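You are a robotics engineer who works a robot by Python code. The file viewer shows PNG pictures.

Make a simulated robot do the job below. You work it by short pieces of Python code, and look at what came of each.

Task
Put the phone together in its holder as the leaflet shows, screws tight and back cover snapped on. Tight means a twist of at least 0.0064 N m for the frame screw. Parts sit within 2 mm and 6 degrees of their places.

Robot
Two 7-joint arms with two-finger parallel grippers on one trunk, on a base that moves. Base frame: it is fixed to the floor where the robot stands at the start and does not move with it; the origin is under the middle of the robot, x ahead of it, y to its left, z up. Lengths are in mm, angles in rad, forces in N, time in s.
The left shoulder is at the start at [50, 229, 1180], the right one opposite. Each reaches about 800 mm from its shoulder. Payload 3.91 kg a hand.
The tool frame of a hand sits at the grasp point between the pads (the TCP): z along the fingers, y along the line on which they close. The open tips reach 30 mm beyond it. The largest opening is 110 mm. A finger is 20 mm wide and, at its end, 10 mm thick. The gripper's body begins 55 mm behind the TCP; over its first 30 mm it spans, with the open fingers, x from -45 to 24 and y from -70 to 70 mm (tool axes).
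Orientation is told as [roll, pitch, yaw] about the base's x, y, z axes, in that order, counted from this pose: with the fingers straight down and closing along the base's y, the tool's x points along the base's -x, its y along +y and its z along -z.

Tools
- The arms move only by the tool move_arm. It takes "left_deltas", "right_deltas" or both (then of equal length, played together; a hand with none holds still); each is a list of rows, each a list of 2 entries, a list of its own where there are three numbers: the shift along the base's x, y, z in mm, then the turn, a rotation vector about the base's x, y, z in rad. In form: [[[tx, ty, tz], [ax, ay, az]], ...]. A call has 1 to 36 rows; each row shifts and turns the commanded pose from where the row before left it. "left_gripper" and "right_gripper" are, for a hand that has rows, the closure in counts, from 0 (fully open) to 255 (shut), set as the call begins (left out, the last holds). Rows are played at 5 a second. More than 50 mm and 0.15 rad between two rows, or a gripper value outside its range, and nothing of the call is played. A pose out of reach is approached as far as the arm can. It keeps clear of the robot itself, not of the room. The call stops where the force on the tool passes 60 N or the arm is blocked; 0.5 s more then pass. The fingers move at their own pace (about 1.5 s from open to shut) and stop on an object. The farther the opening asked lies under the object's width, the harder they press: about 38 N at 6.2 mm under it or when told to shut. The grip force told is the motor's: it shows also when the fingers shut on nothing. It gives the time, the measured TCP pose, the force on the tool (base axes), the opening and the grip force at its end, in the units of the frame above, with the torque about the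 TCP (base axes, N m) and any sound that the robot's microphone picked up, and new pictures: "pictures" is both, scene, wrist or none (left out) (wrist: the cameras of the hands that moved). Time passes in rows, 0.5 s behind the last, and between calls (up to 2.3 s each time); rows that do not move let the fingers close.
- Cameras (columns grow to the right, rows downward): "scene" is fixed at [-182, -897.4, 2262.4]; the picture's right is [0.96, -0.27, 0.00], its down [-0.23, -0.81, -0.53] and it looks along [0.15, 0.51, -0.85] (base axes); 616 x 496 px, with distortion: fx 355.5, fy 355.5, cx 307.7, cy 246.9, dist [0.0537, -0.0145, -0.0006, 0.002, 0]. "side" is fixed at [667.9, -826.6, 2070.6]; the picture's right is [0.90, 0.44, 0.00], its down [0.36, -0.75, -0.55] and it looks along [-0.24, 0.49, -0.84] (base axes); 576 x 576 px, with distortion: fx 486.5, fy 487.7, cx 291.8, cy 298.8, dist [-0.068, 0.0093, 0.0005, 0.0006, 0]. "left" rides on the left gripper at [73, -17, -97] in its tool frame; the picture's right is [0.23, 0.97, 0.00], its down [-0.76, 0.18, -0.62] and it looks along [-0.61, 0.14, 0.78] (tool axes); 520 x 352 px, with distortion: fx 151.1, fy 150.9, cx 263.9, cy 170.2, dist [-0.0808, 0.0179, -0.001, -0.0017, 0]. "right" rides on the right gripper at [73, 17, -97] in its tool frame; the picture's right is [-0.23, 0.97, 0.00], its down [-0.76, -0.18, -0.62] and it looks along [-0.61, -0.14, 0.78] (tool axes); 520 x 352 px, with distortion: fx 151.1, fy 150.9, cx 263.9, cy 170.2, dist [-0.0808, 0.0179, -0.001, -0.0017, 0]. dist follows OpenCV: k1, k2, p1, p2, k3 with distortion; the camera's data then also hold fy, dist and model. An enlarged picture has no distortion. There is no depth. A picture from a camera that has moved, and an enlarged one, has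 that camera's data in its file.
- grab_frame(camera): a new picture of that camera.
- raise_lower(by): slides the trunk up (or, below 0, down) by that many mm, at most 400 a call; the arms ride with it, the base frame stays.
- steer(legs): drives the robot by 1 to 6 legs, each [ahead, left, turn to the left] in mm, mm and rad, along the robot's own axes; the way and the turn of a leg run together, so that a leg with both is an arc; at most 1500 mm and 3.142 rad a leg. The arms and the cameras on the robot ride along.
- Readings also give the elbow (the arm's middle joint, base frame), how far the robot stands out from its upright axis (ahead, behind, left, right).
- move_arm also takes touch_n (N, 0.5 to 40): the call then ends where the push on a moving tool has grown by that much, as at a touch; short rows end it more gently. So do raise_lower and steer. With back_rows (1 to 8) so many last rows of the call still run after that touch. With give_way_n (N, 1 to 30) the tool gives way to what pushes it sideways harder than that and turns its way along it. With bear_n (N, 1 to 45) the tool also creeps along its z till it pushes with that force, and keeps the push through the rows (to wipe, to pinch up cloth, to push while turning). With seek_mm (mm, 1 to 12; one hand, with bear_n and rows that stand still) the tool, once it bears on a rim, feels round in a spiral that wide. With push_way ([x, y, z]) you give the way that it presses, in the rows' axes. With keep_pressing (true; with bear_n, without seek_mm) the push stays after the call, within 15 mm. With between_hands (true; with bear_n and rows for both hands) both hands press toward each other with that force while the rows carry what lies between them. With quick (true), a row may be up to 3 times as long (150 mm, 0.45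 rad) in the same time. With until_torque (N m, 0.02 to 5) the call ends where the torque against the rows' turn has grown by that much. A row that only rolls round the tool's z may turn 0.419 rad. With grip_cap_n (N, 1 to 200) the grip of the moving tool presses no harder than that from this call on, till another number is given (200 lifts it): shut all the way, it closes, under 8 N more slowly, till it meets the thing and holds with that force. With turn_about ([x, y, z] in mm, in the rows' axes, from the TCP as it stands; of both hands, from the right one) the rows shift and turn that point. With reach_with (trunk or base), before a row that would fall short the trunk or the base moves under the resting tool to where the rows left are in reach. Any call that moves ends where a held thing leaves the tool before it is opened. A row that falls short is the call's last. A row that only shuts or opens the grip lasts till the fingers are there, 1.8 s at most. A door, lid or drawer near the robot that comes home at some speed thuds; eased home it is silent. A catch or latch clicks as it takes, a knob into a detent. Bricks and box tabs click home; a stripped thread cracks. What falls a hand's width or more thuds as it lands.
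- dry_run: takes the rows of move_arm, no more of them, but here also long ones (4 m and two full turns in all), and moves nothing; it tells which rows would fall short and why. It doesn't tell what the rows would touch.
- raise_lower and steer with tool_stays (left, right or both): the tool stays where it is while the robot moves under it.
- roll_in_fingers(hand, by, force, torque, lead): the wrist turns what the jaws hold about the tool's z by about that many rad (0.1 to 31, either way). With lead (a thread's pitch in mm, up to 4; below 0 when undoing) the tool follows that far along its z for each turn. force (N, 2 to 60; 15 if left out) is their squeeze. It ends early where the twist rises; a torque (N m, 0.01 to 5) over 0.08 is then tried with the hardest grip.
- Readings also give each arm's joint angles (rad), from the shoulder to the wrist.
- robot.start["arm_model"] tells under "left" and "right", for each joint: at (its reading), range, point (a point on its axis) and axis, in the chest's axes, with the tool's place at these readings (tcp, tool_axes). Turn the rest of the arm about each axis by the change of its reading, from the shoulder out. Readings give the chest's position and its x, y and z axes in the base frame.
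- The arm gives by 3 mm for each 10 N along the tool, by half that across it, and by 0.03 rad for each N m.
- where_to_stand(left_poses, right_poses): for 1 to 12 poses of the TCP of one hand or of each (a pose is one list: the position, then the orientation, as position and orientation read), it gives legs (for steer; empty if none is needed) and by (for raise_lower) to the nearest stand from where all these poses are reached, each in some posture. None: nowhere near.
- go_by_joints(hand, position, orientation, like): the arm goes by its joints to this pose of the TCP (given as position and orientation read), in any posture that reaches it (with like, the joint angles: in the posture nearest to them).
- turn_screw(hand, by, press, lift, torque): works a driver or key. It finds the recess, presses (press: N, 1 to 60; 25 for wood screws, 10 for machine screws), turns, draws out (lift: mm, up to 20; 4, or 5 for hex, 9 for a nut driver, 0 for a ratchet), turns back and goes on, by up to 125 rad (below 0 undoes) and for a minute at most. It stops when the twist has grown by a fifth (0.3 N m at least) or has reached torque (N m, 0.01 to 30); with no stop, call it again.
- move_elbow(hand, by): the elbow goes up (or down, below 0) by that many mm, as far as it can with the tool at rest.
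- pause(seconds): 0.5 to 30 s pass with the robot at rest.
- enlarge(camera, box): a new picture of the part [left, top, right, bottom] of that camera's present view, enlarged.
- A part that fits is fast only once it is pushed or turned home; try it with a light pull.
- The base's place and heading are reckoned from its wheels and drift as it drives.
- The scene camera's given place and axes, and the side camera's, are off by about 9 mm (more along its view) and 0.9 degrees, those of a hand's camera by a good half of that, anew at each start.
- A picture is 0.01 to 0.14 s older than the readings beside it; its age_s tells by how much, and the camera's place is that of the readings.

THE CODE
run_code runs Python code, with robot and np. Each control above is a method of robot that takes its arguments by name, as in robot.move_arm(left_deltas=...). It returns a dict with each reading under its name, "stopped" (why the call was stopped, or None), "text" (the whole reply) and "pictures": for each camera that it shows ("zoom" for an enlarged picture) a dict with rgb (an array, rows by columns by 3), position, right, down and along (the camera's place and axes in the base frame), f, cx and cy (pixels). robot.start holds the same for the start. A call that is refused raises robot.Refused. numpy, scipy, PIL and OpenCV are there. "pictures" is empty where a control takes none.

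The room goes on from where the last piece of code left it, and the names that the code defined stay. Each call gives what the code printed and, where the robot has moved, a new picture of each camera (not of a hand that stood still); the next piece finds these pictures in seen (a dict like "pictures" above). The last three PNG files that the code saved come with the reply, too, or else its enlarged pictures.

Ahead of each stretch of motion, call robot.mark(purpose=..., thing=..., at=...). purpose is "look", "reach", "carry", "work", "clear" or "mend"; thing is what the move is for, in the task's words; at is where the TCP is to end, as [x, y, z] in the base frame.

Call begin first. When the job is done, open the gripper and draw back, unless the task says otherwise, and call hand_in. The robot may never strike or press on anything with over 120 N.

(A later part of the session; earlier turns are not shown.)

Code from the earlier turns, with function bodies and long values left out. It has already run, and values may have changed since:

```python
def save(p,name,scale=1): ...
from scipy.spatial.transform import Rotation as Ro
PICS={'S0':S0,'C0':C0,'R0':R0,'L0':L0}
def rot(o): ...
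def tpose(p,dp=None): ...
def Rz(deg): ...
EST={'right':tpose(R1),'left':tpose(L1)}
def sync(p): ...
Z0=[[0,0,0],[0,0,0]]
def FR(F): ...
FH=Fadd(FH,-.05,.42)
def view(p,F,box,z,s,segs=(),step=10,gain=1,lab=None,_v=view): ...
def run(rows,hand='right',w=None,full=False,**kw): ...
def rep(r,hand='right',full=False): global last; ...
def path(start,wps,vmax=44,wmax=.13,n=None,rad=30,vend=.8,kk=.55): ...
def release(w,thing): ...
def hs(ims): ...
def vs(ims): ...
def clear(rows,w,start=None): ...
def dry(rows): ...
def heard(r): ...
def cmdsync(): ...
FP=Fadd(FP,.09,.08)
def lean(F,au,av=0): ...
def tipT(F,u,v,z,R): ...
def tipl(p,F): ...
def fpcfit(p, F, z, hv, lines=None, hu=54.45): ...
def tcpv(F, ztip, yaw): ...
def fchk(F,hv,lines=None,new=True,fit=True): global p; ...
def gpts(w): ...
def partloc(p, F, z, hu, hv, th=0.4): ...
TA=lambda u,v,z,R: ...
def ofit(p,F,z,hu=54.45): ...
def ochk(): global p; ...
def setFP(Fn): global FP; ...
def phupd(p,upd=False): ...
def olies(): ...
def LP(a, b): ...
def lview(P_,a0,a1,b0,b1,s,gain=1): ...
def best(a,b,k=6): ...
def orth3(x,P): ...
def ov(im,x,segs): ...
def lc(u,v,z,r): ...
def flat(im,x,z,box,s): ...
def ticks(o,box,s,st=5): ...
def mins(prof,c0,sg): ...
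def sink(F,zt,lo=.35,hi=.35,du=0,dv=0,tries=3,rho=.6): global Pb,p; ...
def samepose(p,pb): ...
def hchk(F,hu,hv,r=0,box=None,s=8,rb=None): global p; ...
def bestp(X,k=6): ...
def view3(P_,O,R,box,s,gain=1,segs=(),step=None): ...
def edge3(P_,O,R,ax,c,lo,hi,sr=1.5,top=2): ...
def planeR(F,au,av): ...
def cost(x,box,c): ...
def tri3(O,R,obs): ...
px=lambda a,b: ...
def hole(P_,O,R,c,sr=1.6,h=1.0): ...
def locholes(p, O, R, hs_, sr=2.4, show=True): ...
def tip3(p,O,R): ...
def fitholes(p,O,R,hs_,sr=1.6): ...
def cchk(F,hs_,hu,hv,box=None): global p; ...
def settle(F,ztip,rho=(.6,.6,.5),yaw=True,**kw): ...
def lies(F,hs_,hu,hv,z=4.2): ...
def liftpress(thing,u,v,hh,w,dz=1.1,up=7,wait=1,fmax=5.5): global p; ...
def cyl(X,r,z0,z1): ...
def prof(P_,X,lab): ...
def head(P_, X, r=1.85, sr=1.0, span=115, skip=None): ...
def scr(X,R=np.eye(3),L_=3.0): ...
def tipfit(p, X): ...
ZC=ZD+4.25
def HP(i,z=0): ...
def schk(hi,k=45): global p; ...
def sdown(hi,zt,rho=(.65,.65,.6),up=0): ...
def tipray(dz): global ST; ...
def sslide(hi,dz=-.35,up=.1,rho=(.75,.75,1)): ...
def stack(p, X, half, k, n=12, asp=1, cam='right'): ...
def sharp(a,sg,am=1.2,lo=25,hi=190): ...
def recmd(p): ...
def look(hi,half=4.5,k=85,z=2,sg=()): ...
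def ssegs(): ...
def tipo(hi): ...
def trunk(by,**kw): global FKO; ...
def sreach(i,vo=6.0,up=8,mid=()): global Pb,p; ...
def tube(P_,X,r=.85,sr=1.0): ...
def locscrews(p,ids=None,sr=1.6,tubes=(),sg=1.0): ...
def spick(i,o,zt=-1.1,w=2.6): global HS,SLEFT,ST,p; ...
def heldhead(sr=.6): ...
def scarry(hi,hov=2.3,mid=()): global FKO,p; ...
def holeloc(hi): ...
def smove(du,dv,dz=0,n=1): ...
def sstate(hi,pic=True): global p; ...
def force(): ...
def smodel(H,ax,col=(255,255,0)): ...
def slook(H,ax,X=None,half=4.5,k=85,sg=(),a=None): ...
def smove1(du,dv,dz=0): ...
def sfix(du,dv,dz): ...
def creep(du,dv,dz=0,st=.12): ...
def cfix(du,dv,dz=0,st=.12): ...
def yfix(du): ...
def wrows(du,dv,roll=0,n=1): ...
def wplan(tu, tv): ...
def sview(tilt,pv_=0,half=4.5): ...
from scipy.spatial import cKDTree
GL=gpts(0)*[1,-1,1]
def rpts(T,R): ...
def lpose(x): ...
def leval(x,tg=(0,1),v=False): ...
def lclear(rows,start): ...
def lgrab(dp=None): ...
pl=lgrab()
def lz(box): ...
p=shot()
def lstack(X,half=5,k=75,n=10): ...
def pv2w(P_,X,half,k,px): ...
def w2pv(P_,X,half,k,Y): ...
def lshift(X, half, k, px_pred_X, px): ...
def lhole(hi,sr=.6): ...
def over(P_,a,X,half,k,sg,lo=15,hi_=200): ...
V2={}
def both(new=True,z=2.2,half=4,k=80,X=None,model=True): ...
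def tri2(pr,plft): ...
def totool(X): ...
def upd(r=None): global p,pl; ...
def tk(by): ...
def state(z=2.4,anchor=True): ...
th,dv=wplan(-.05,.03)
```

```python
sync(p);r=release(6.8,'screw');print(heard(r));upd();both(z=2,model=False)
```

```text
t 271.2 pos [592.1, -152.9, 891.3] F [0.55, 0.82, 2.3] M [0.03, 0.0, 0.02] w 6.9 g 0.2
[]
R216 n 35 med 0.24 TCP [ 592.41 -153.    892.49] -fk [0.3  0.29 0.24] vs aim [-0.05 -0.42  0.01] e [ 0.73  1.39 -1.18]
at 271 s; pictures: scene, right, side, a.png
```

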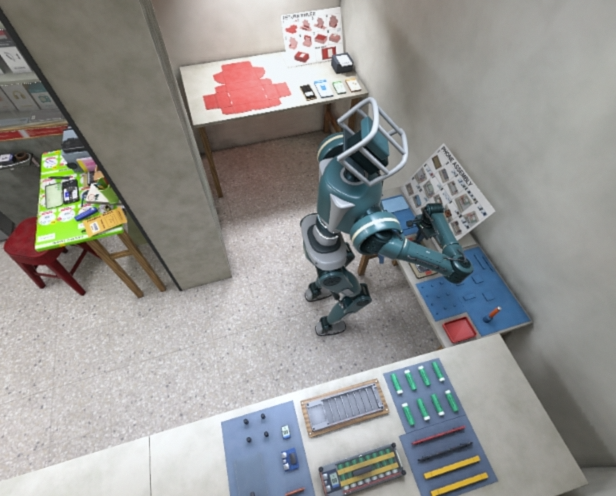

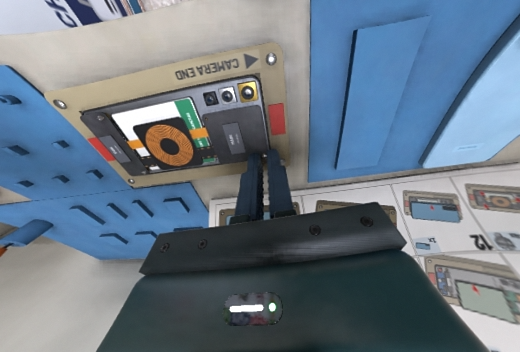

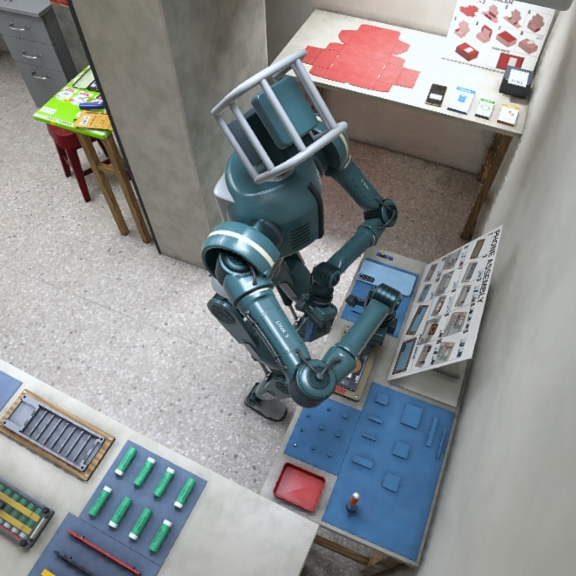

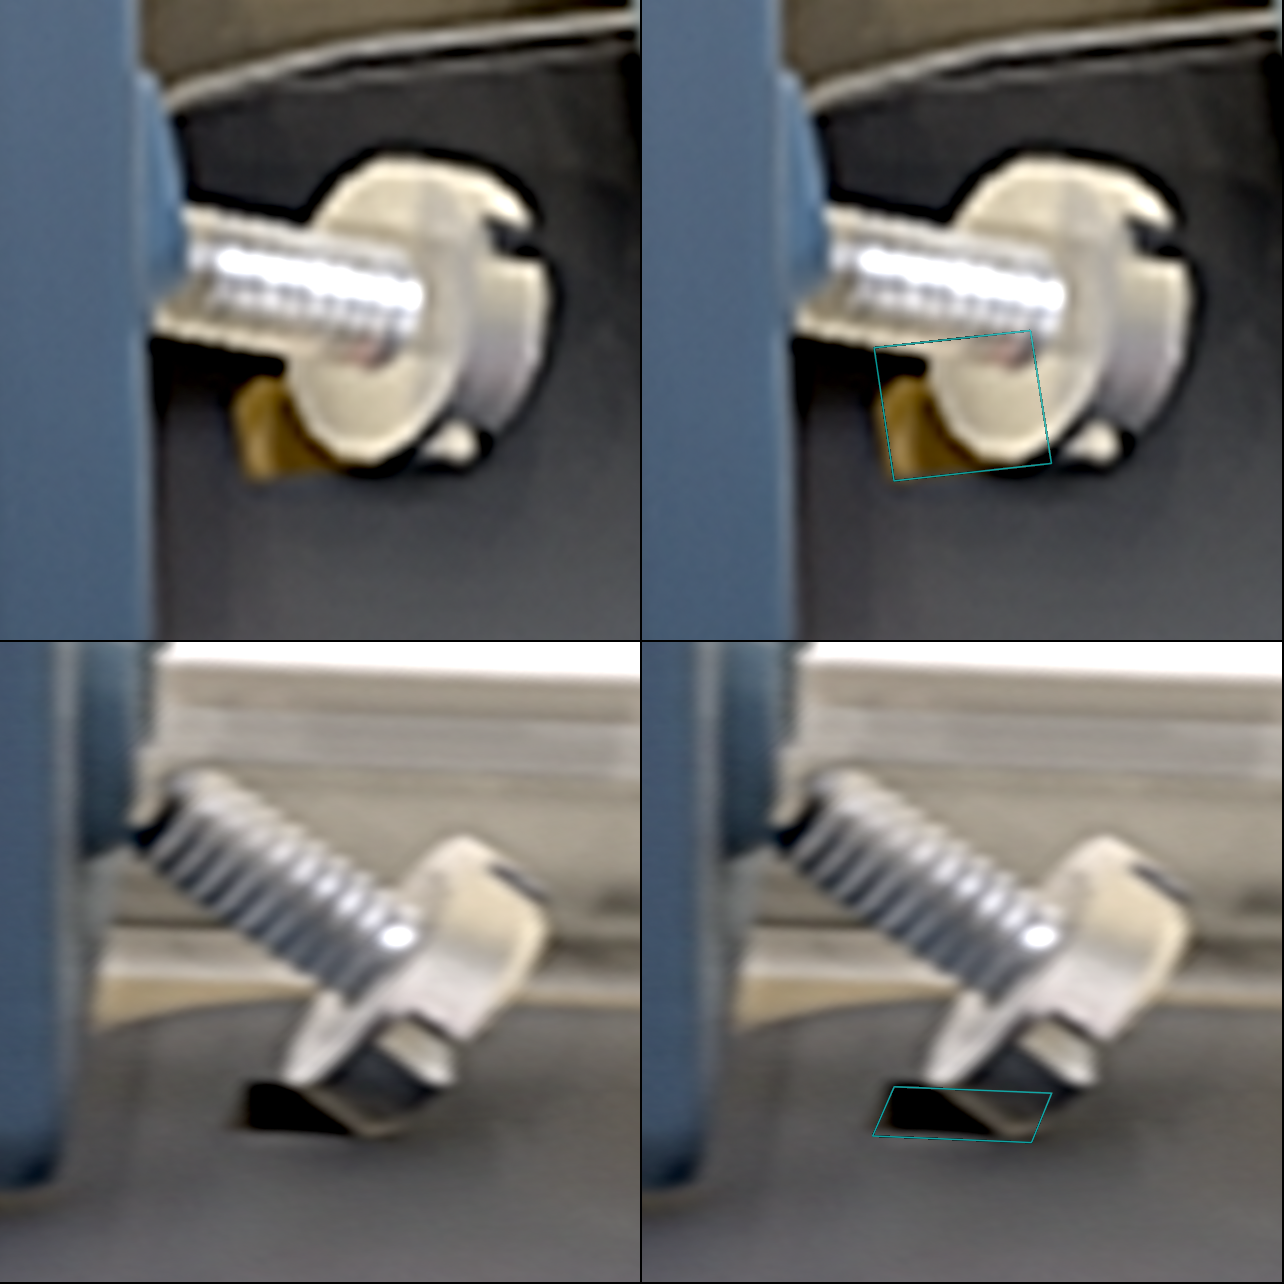

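```python
sync(p);robot.mark(purpose='mend',thing='screw',at=tpose(p)[0].tolist());r=run([Z0]*2,w=12);print(heard(r));upd();both(z=1.5,half=5,k=64,model=False)
```

```text
t 272.0 pos [592.0, -152.8, 891.3] F [0.33, 0.37, 3.01] M [-0.01, 0.05, 0.02] w 11.7 g 0.1
[]
R217 n 33 med 0.26 TCP [ 592.3  -152.86  892.48] -fk [ 0.18 -0.1   0.07] vs aim [-0.1   0.14 -0.01] e [ 0.63  1.53 -1.2 ]
at 273 s; pictures: scene, right, side, a.png
```

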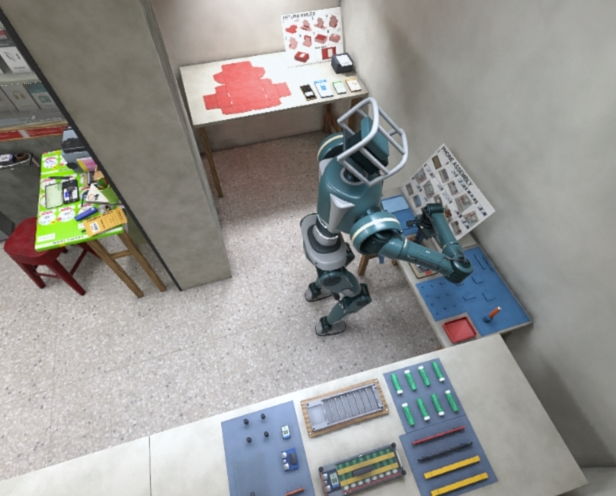

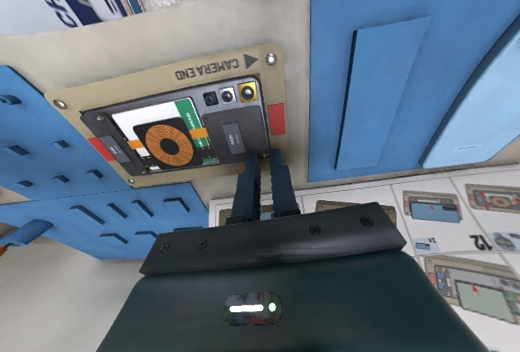

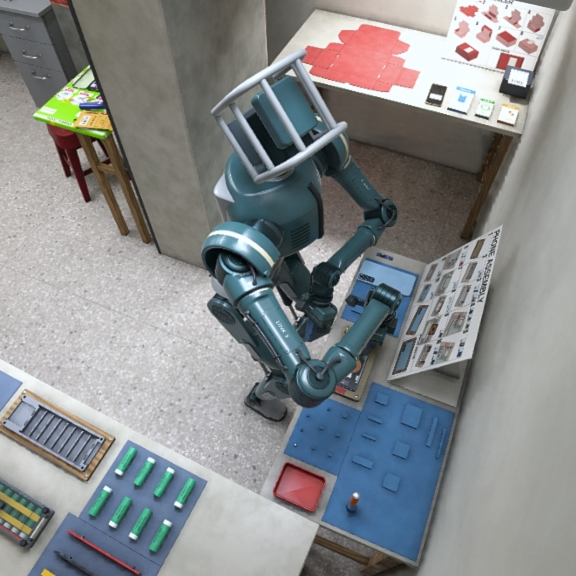

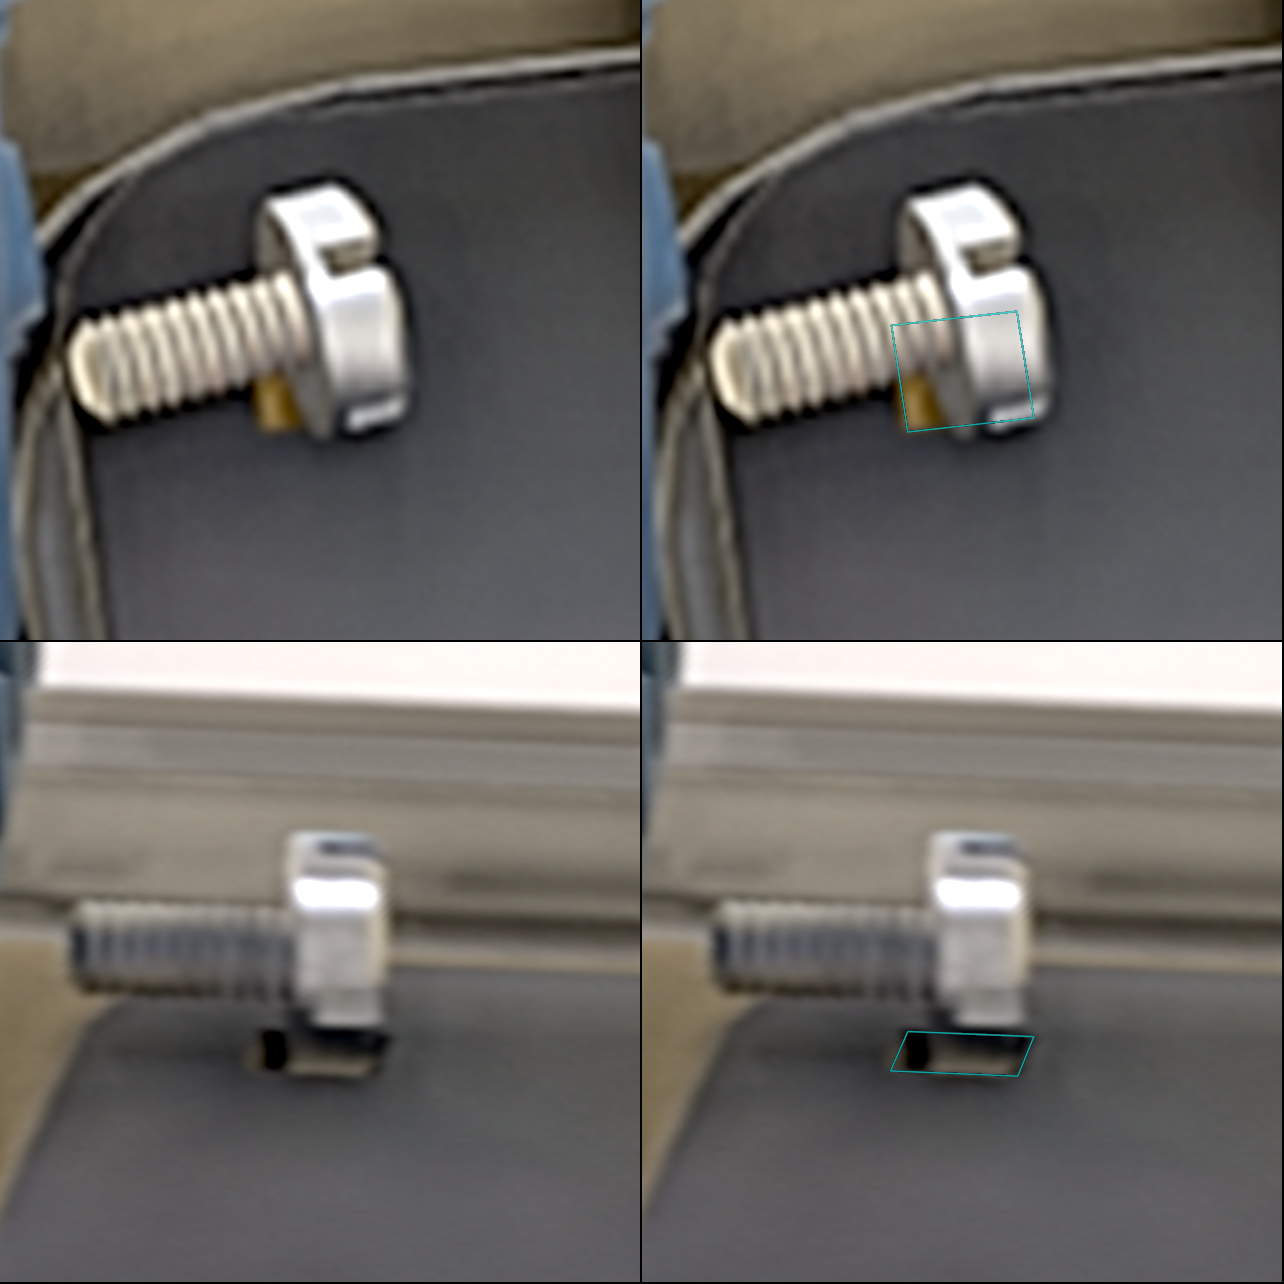

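```python
lhole(0,.3) if False else None
HC=tri2((333,312),(338,312));TPW=tri2((84,372),(73,306));a_=FR(FP).T@(TPW-HC);print(a_,np.linalg.norm(a_),np.degrees(np.arctan2(-a_[1],-a_[0])))
def smodel2(C,ax,col=(255,255,0)):
    ax=np.array(ax,float);ax/=np.linalg.norm(ax);a=np.cross(ax,[.3,.5,.8]);a/=np.linalg.norm(a);b=np.cross(ax,a);t=np.linspace(0,2*np.pi,41)
    c=lambda s,r:C+s*ax+r*(np.cos(t)[:,None]*a+np.sin(t)[:,None]*b)
    return [(c(-.68,1.87),col),(c(.68,1.9),(0,255,0)),(c(4.1,.75),(255,0,255))]
sg=smodel2(HC,TPW-HC)
save(vs([over(p,V2['r'],V2['X'],V2['half'],V2['k'],sg),over(pl,V2['l'],V2['X'],V2['half'],V2['k'],sg,10,170)]),'a.png')
save(hs([view(p,FH,(-240,-60,-70,90),850.1,4,step=10),view(PICS['R205'],FH,(-240,-60,-70,90),850.1,4,step=10)]),'b.png')
```

```text
vs hole [0.24 0.06 1.62] miss 0.03
vs hole [-3.79 -0.65  1.78] miss 0.01
[-4.04 -0.7   0.16] 4.100998471253787 9.903992998934086
at 273 s; pictures: a.png, b.png
```

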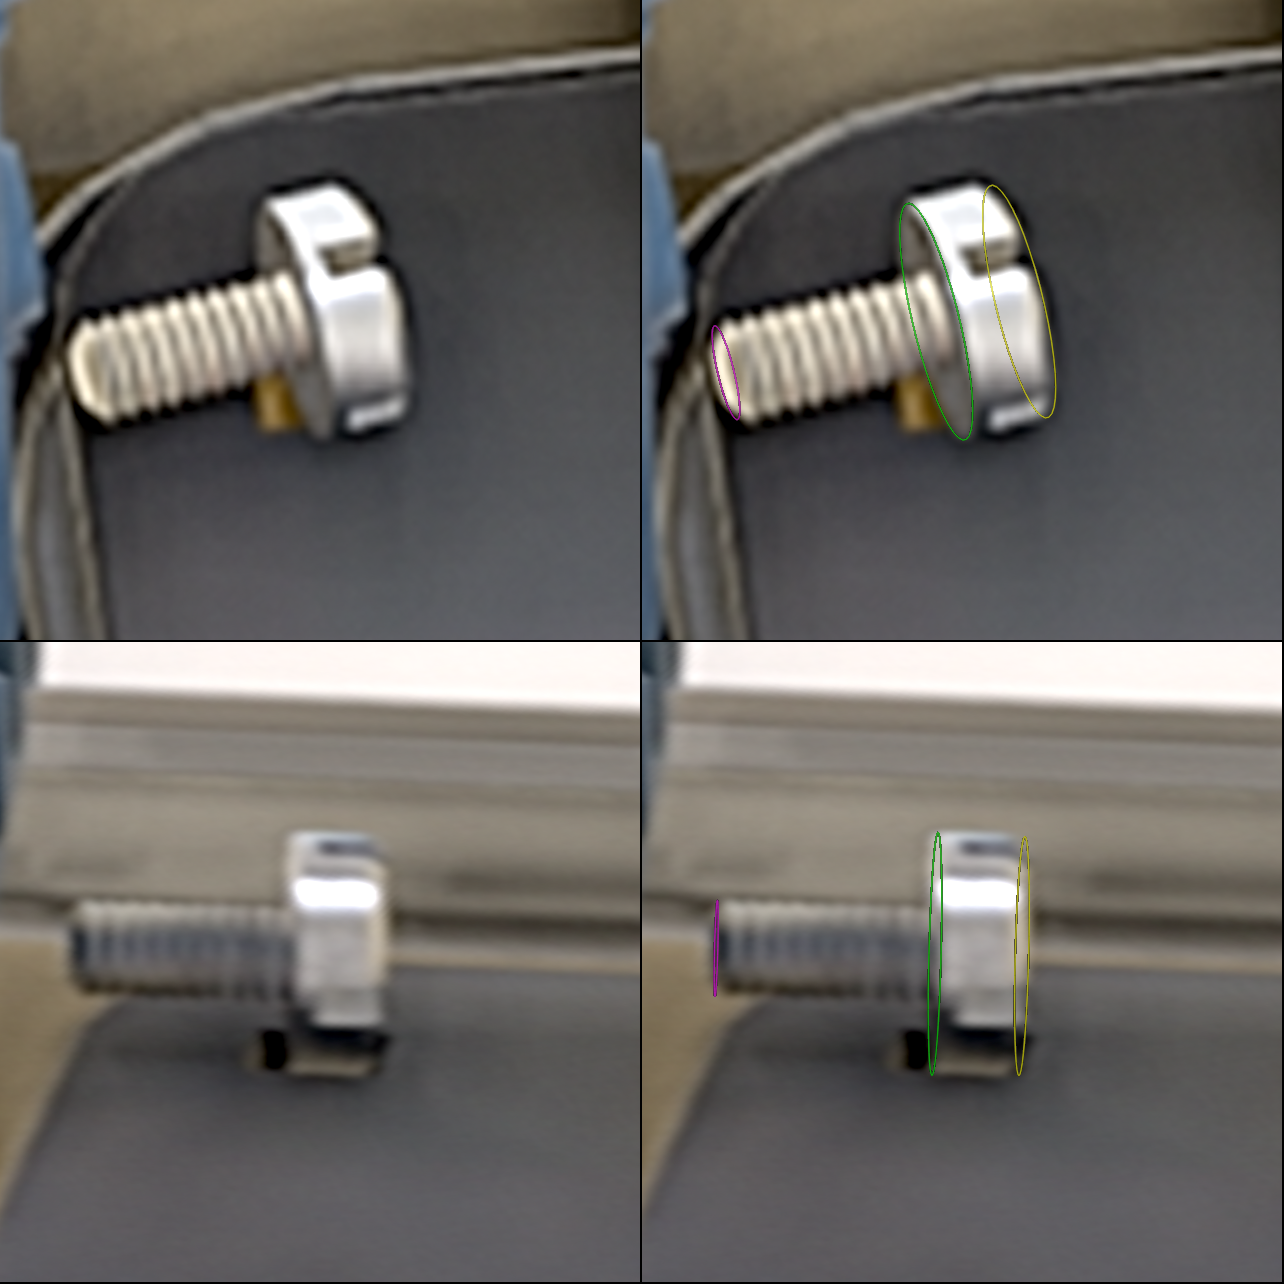

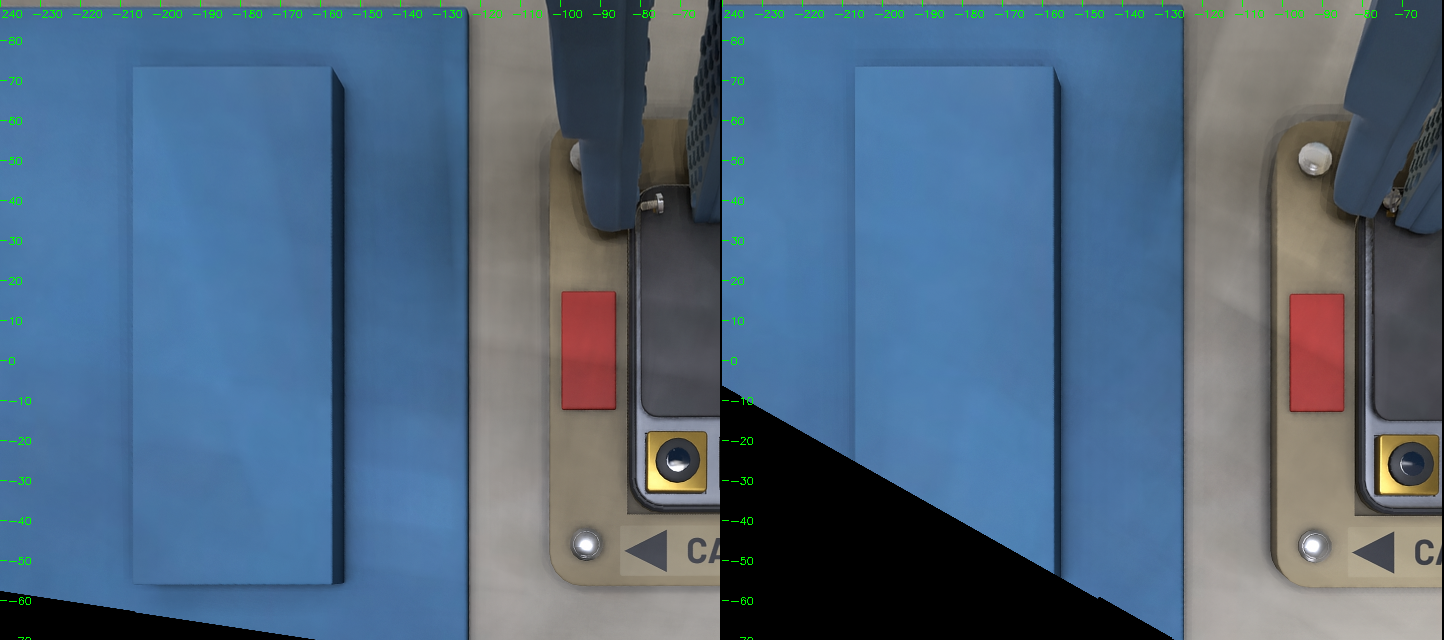

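```python
def Rt(yaw,al):
    R=Rz(yaw);return R@Ro.from_rotvec([0,-np.radians(al),0]).as_matrix()
print(Rt(0,10)[:,0],Rt(0,10)[:,2])
def leftcloud():
    T,R=np.array(last['left_position']),rot(last['left_orientation']);W=T-190*R[:,2];E=np.array(last['left_elbow']);d=(E-W)/np.linalg.norm(E-W);a=np.cross(d,[0,0,1.]);a/=np.linalg.norm(a);b=np.cross(d,a)
    fa=np.array([W+(E-W)*s+50*(np.cos(t)*a+np.sin(t)*b) for s in np.linspace(0,1,30) for t in np.linspace(0,6.28,24)])
    return np.vstack([T+GL[::2]@R.T,fa])
def handgap(rows,w=10,start=None):
    T,R=start or EST['right'];tr=cKDTree(leftcloud());G=gpts(w)[::3];o=[]
    for d,a in rows: T=T+d;R=Ro.from_rotvec(a).as_matrix()@R;o.append(min(tr.query(T+G@R.T,distance_upper_bound=99)[0].min(),99))
    print('gap to left arm',np.round(o))
print(last['left_elbow'])
Rp=Rt(-77.4,6);HT=np.array([7.7,.05,29.0]);Tp_=HC-Rp@HT;print(Tp_,Rp[:,0],(TPW-HC)/4.1)
recmd(p);cmdsync();T0=EST['right'][0]
rows=path(EST['right'],[(T0+[0,0,7],None),(T0+[0,0,10],None),(Tp_+[0,0,9],Rp),(Tp_+[0,0,2.0],None)],rad=4)
clear(rows,10);handgap(rows);dry(rows)
```

```text
[-0.98  0.   -0.17] [ 0.17  0.   -0.98]
[463.7, 216.7, 954.6]
[ 587.82 -157.23  893.49] [-0.22  0.97 -0.1 ] [-0.22  0.98  0.04]
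17 rows; clearance {'leaflet': (61.1, 7), 'wall': (219.0, 0), 'driver': (368.8, 3), 'table': (21.7, 0)}
gap to left arm [35. 33. 31. 31. 33. 35. 35. 40. 47. 57. 68. 75. 73. 72. 72. 71. 71.]
every row is in reach
at 273 s; pictures: scene, side
```

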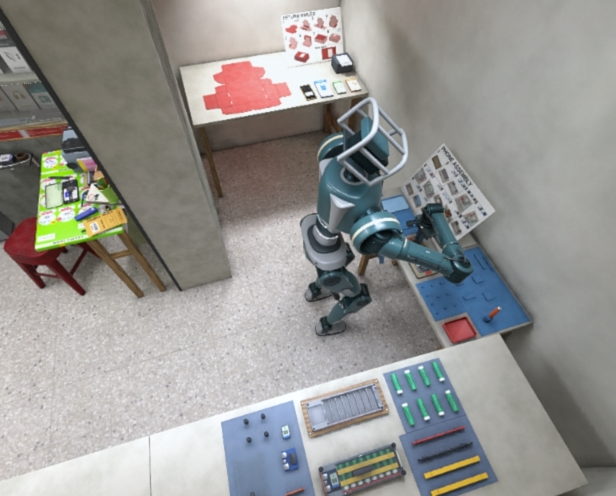

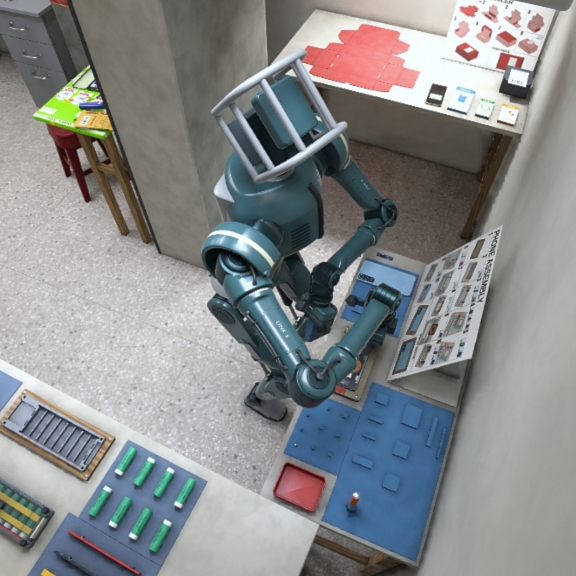

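```python
robot.mark(purpose='mend',thing='screw',at=Tp_.tolist())
r=run(rows+[Z0],w=15.5)
def lying(HC,TPW,half=6,k=54,left=True):
    T_,R_=tpose(p);print('head in tool',totool(HC),'axis in tool',R_.T@(TPW-HC)/np.linalg.norm(TPW-HC),'corner above cover',((T_+R_@[10,0,30.25])[2]-ZC).round(2))
    X=(HC+TPW)/2;sg=smodel2(HC,TPW-HC);V2.update(r=stack(p,X,half,k,6),X=X,half=half,k=k);ims=[over(p,V2['r'],X,half,k,sg)]
    if left: V2['l']=lstack(X,half,k,6);ims.append(over(pl,V2['l'],X,half,k,sg,10,170))
    save(vs(ims),'a.png')
upd();lying(HC,TPW)
```

```text
t 277.0 pos [587.3, -159.1, 895.4] F [-0.6, -0.6, -0.2] M [-0.02, 0.01, 0.01] w 15.8 g 0.0
R218 n 49 med 0.12 TCP [ 587.73 -158.21  894.59] -fk [-0.89 -0.22 -0.6 ] vs aim [-0.09 -0.97 -0.91] e [ 0.66  0.28 -1.61]
head in tool [ 8.73  0.32 29.99] axis in tool [ 0.99 -0.   -0.14] corner above cover 1.23
at 277 s; pictures: scene, right, side, a.png
```

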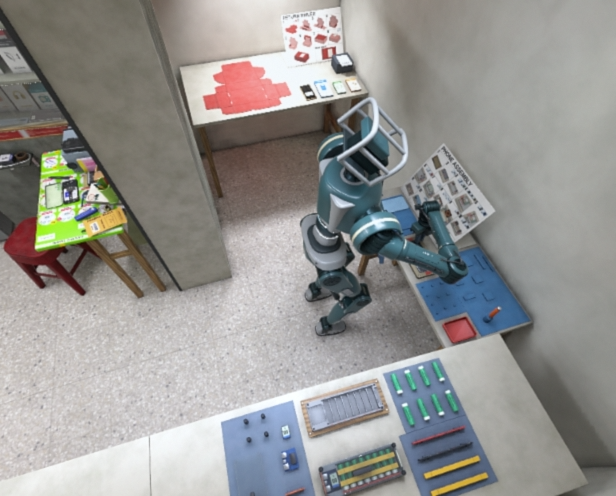

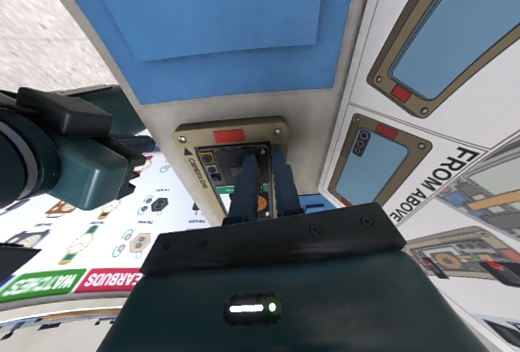

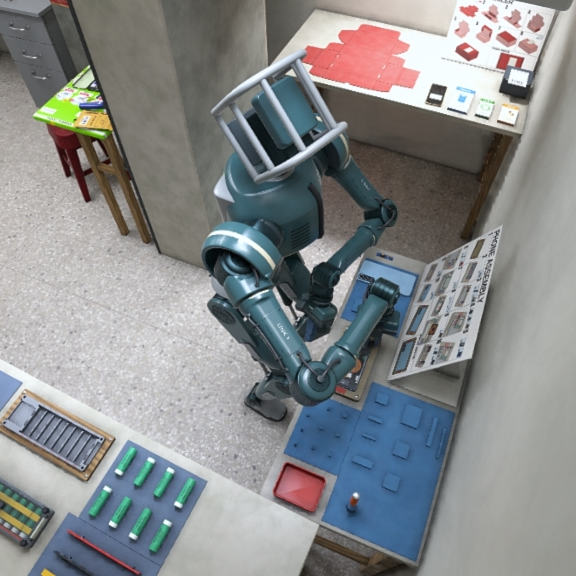

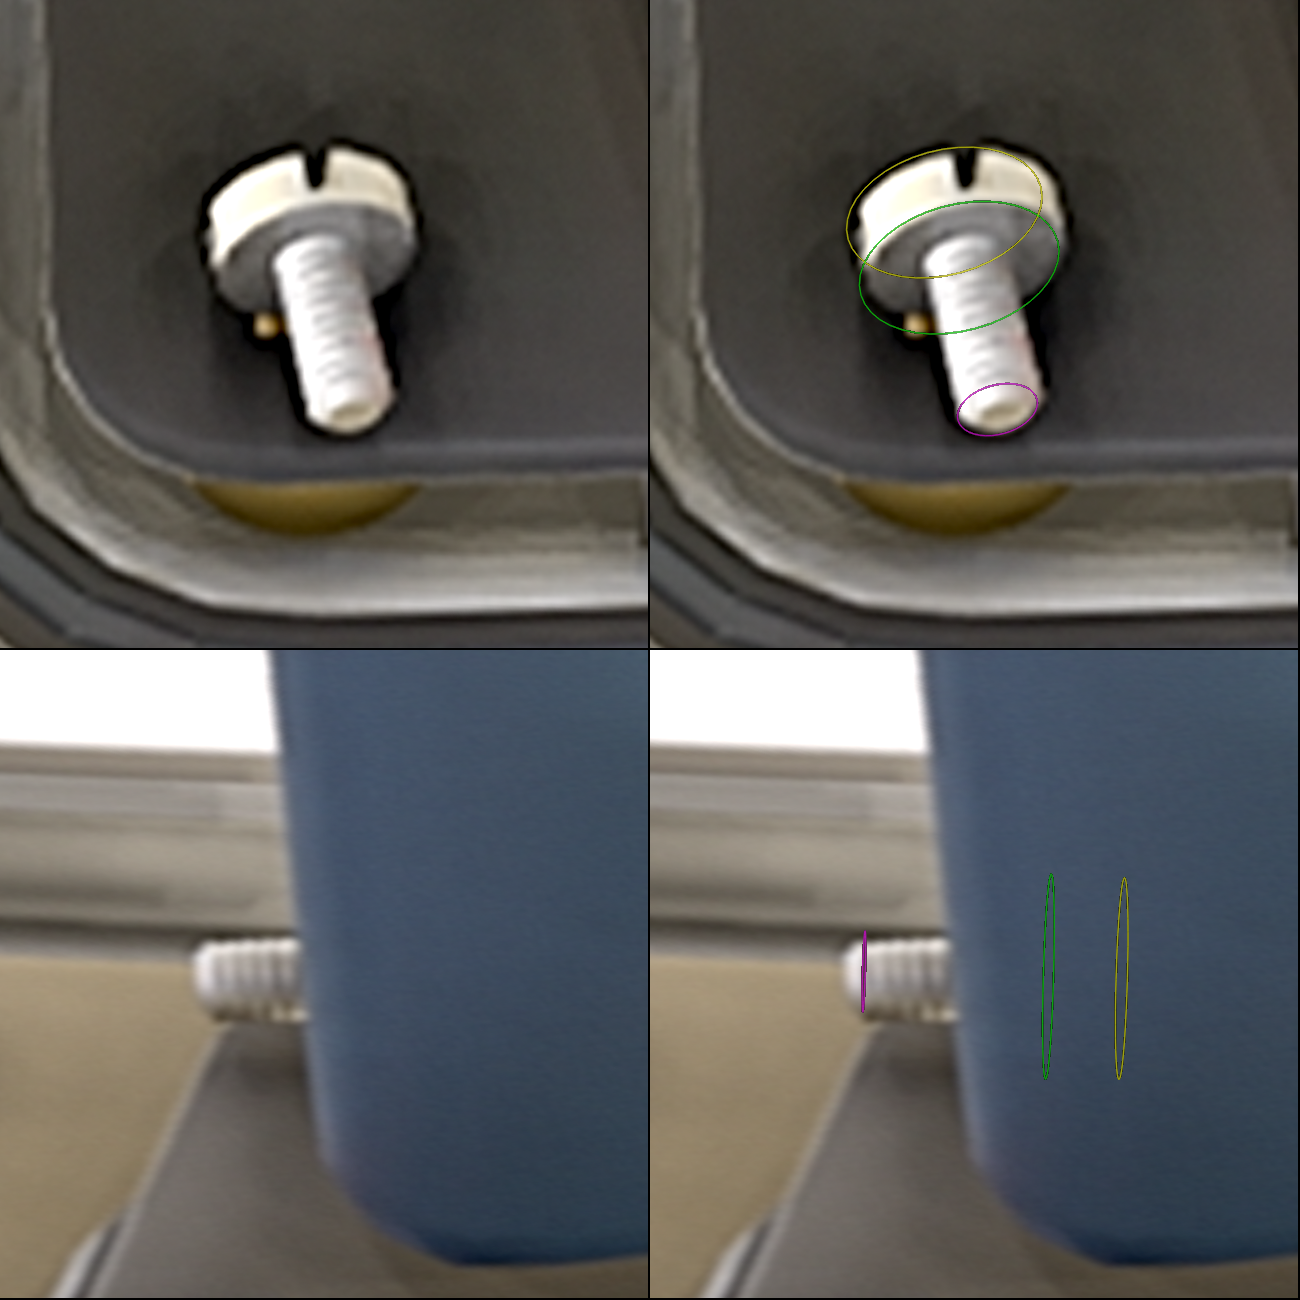

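```python
T_,R_=tpose(p);HC=HC-.08*R_[:,1];TPW=TPW-.04*R_[:,1]
d=HC-R_@HT-T_;print(d);sync(p);run([[[d[0]*.9,d[1]*.85,-.4],[0,0,0]],Z0]);upd();lying(HC,TPW)
```

```text
[-0.01  0.95 -1.1 ]
t 277.5 pos [587.2, -157.4, 894.3] F [0.6, 0.4, -0.7] M [0.01, -0.03, -0.01] w 15.8 g 0.0
R219 n 49 med 0.12 TCP [ 588.02 -157.36  894.45] -fk [-0.25  0.15 -0.42] vs aim [0.29 0.04 0.26] e [ 0.95  0.32 -1.34]
head in tool [ 7.97 -0.2  29.93] axis in tool [ 0.99  0.   -0.14] corner above cover 1.09
at 278 s; pictures: scene, side, a.png
```

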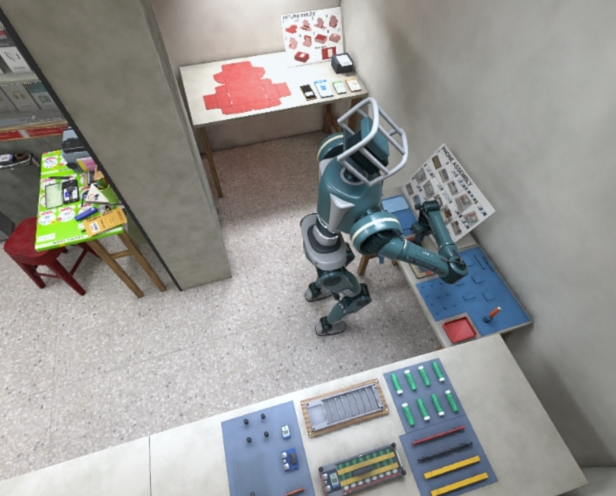

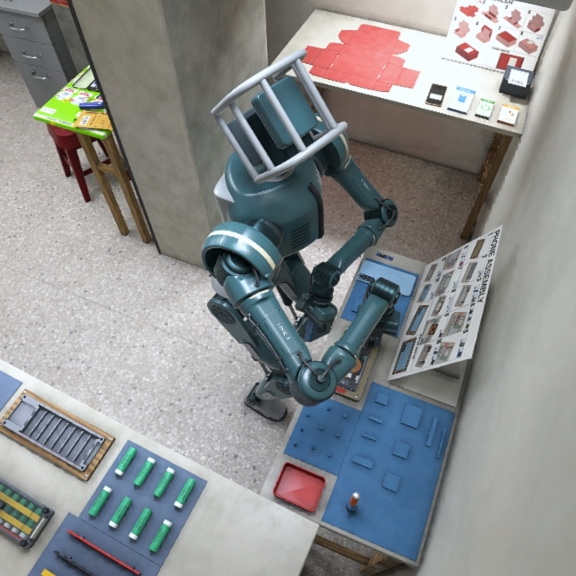

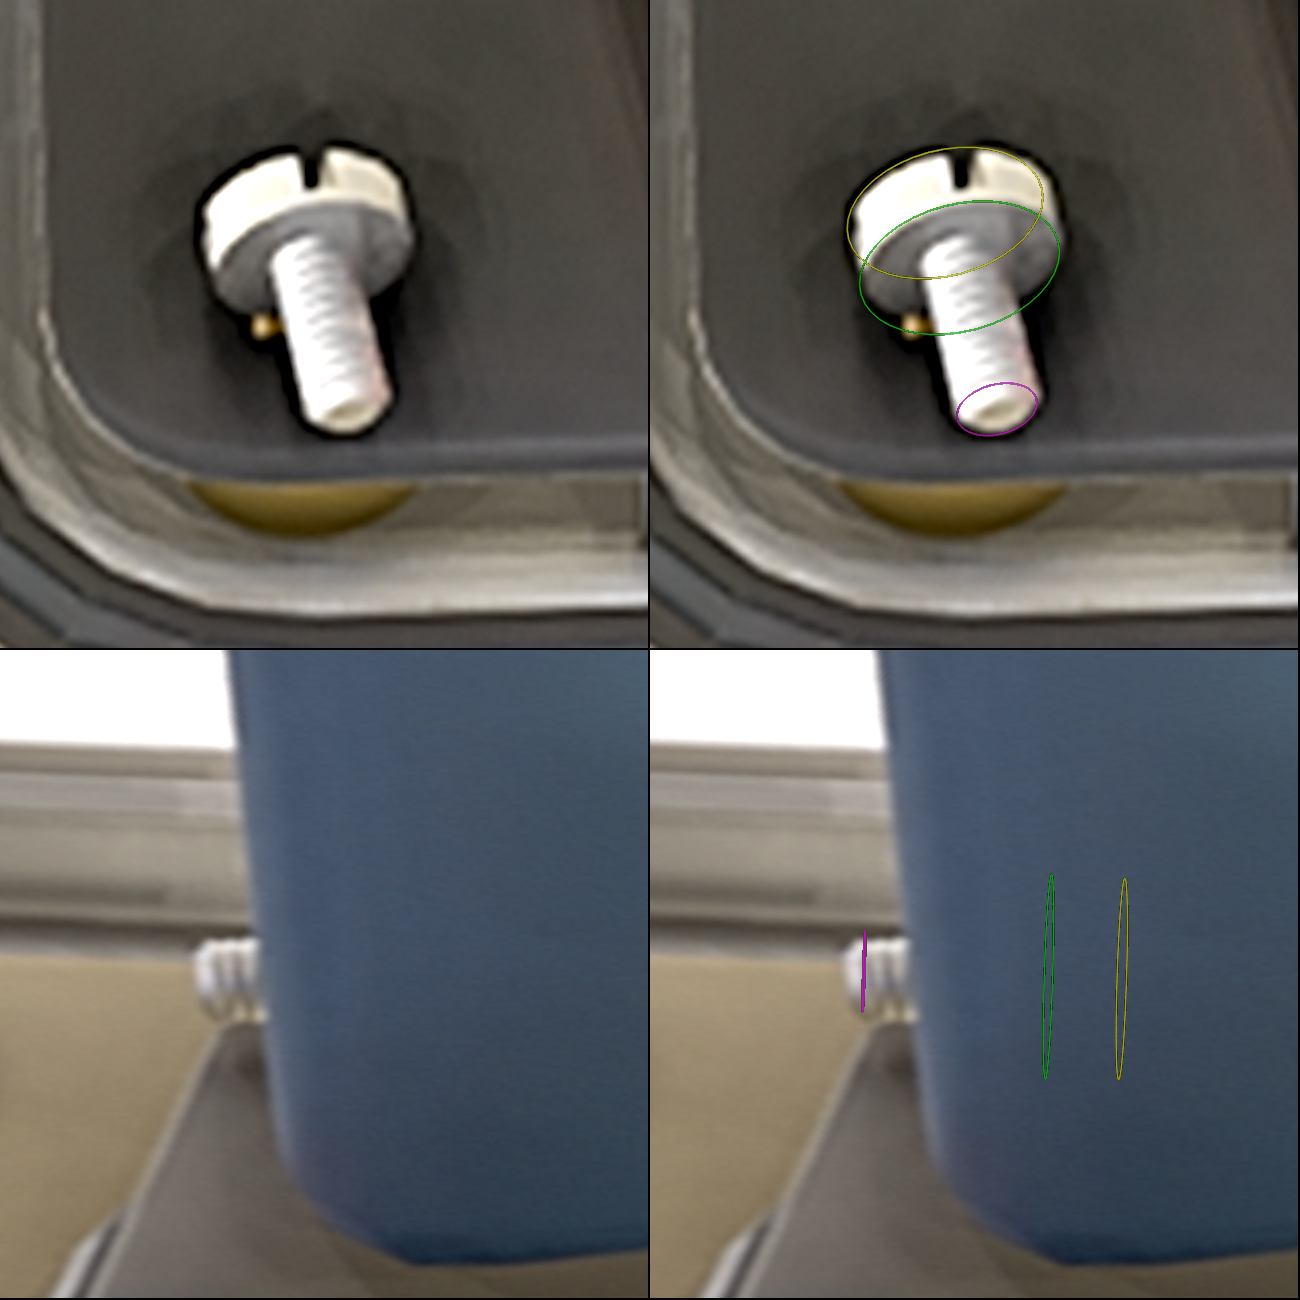

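```python
tk(-1.0);upd();lying(HC,TPW)
```

```text
t 278.1 pos [588.0, -157.4, 893.1] F [0.4, -0.4, -0.2] M [0.01, -0.03, 0.01] w 15.8 g 0.1
R220 n 48 med 0.12 TCP [ 588.07 -157.36  893.54] -fk [-0.32  0.29  0.95] vs aim [0.34 0.05 0.35] e [ 1.01  0.32 -1.25]
head in tool [ 7.89 -0.26 29.03] axis in tool [ 0.99  0.01 -0.14] corner above cover 0.18
at 278 s; pictures: scene, side, a.png
```

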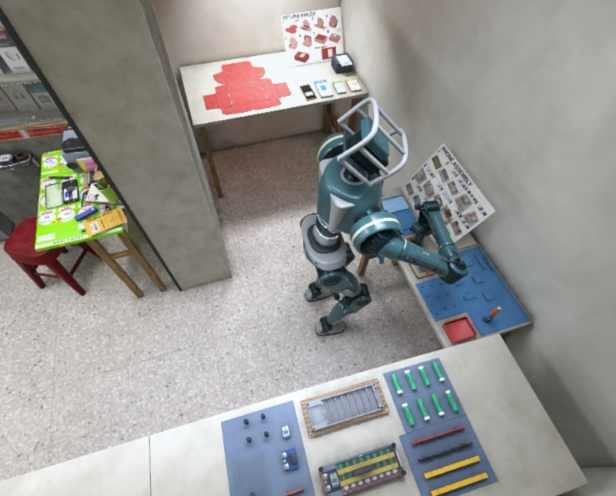

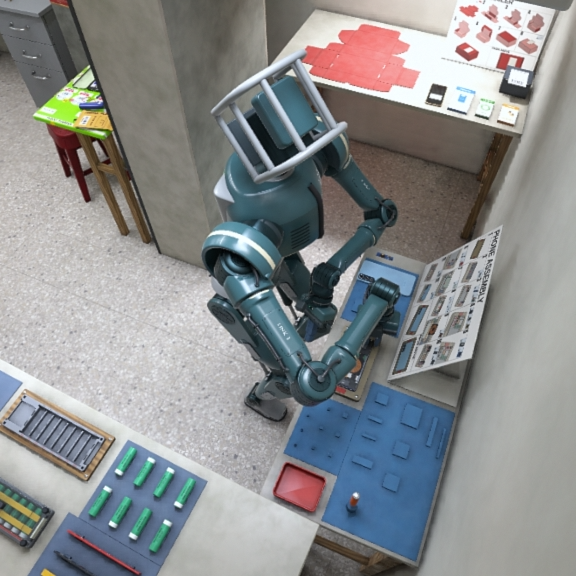

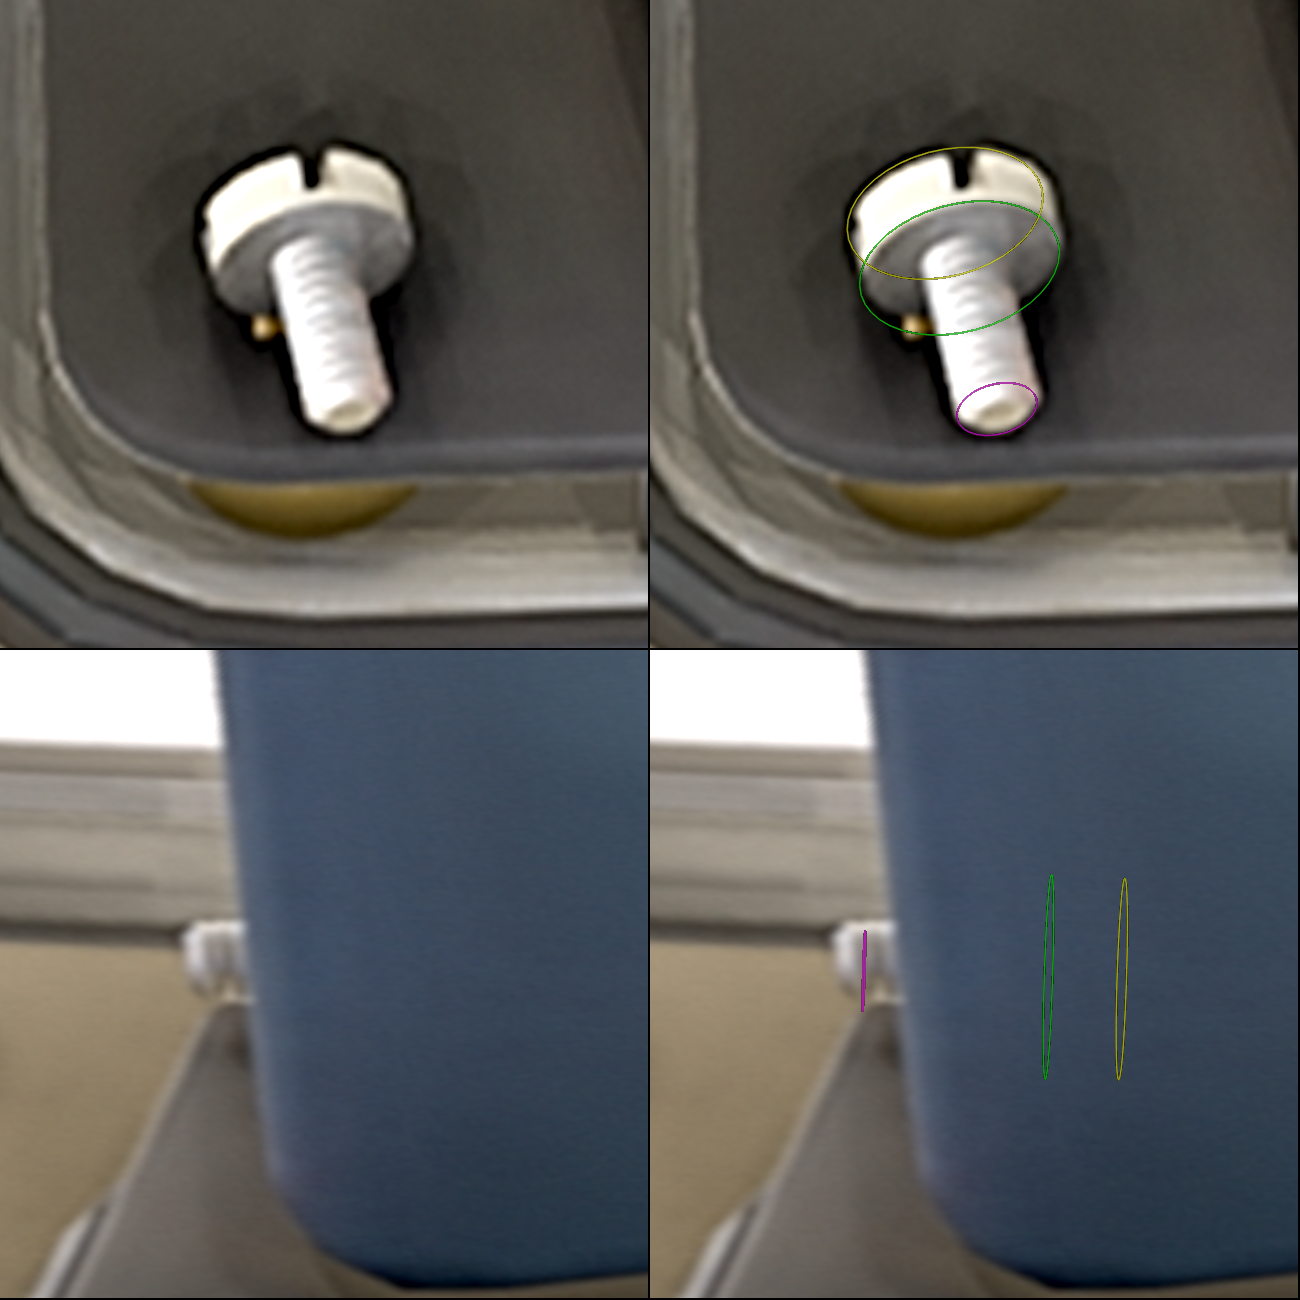

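```python
sync(p);r=run([Z0],w=2.6);upd();lying(HC,TPW)
```

```text
t 278.8 pos [588.0, -157.3, 893.0] F [-0.32, 0.15, 0.0] M [0.01, 0.0, -0.03] w 3.3 g 37.5
R221 n 48 med 0.13 TCP [ 588.07 -157.33  893.46] -fk [-0.19 -0.01  0.42] vs aim [-0.    0.03 -0.08] e [ 1.    0.36 -1.33]
head in tool [ 7.84 -0.26 28.96] axis in tool [ 0.99  0.01 -0.14] corner above cover 0.1
at 279 s; pictures: scene, right, side, a.png
```

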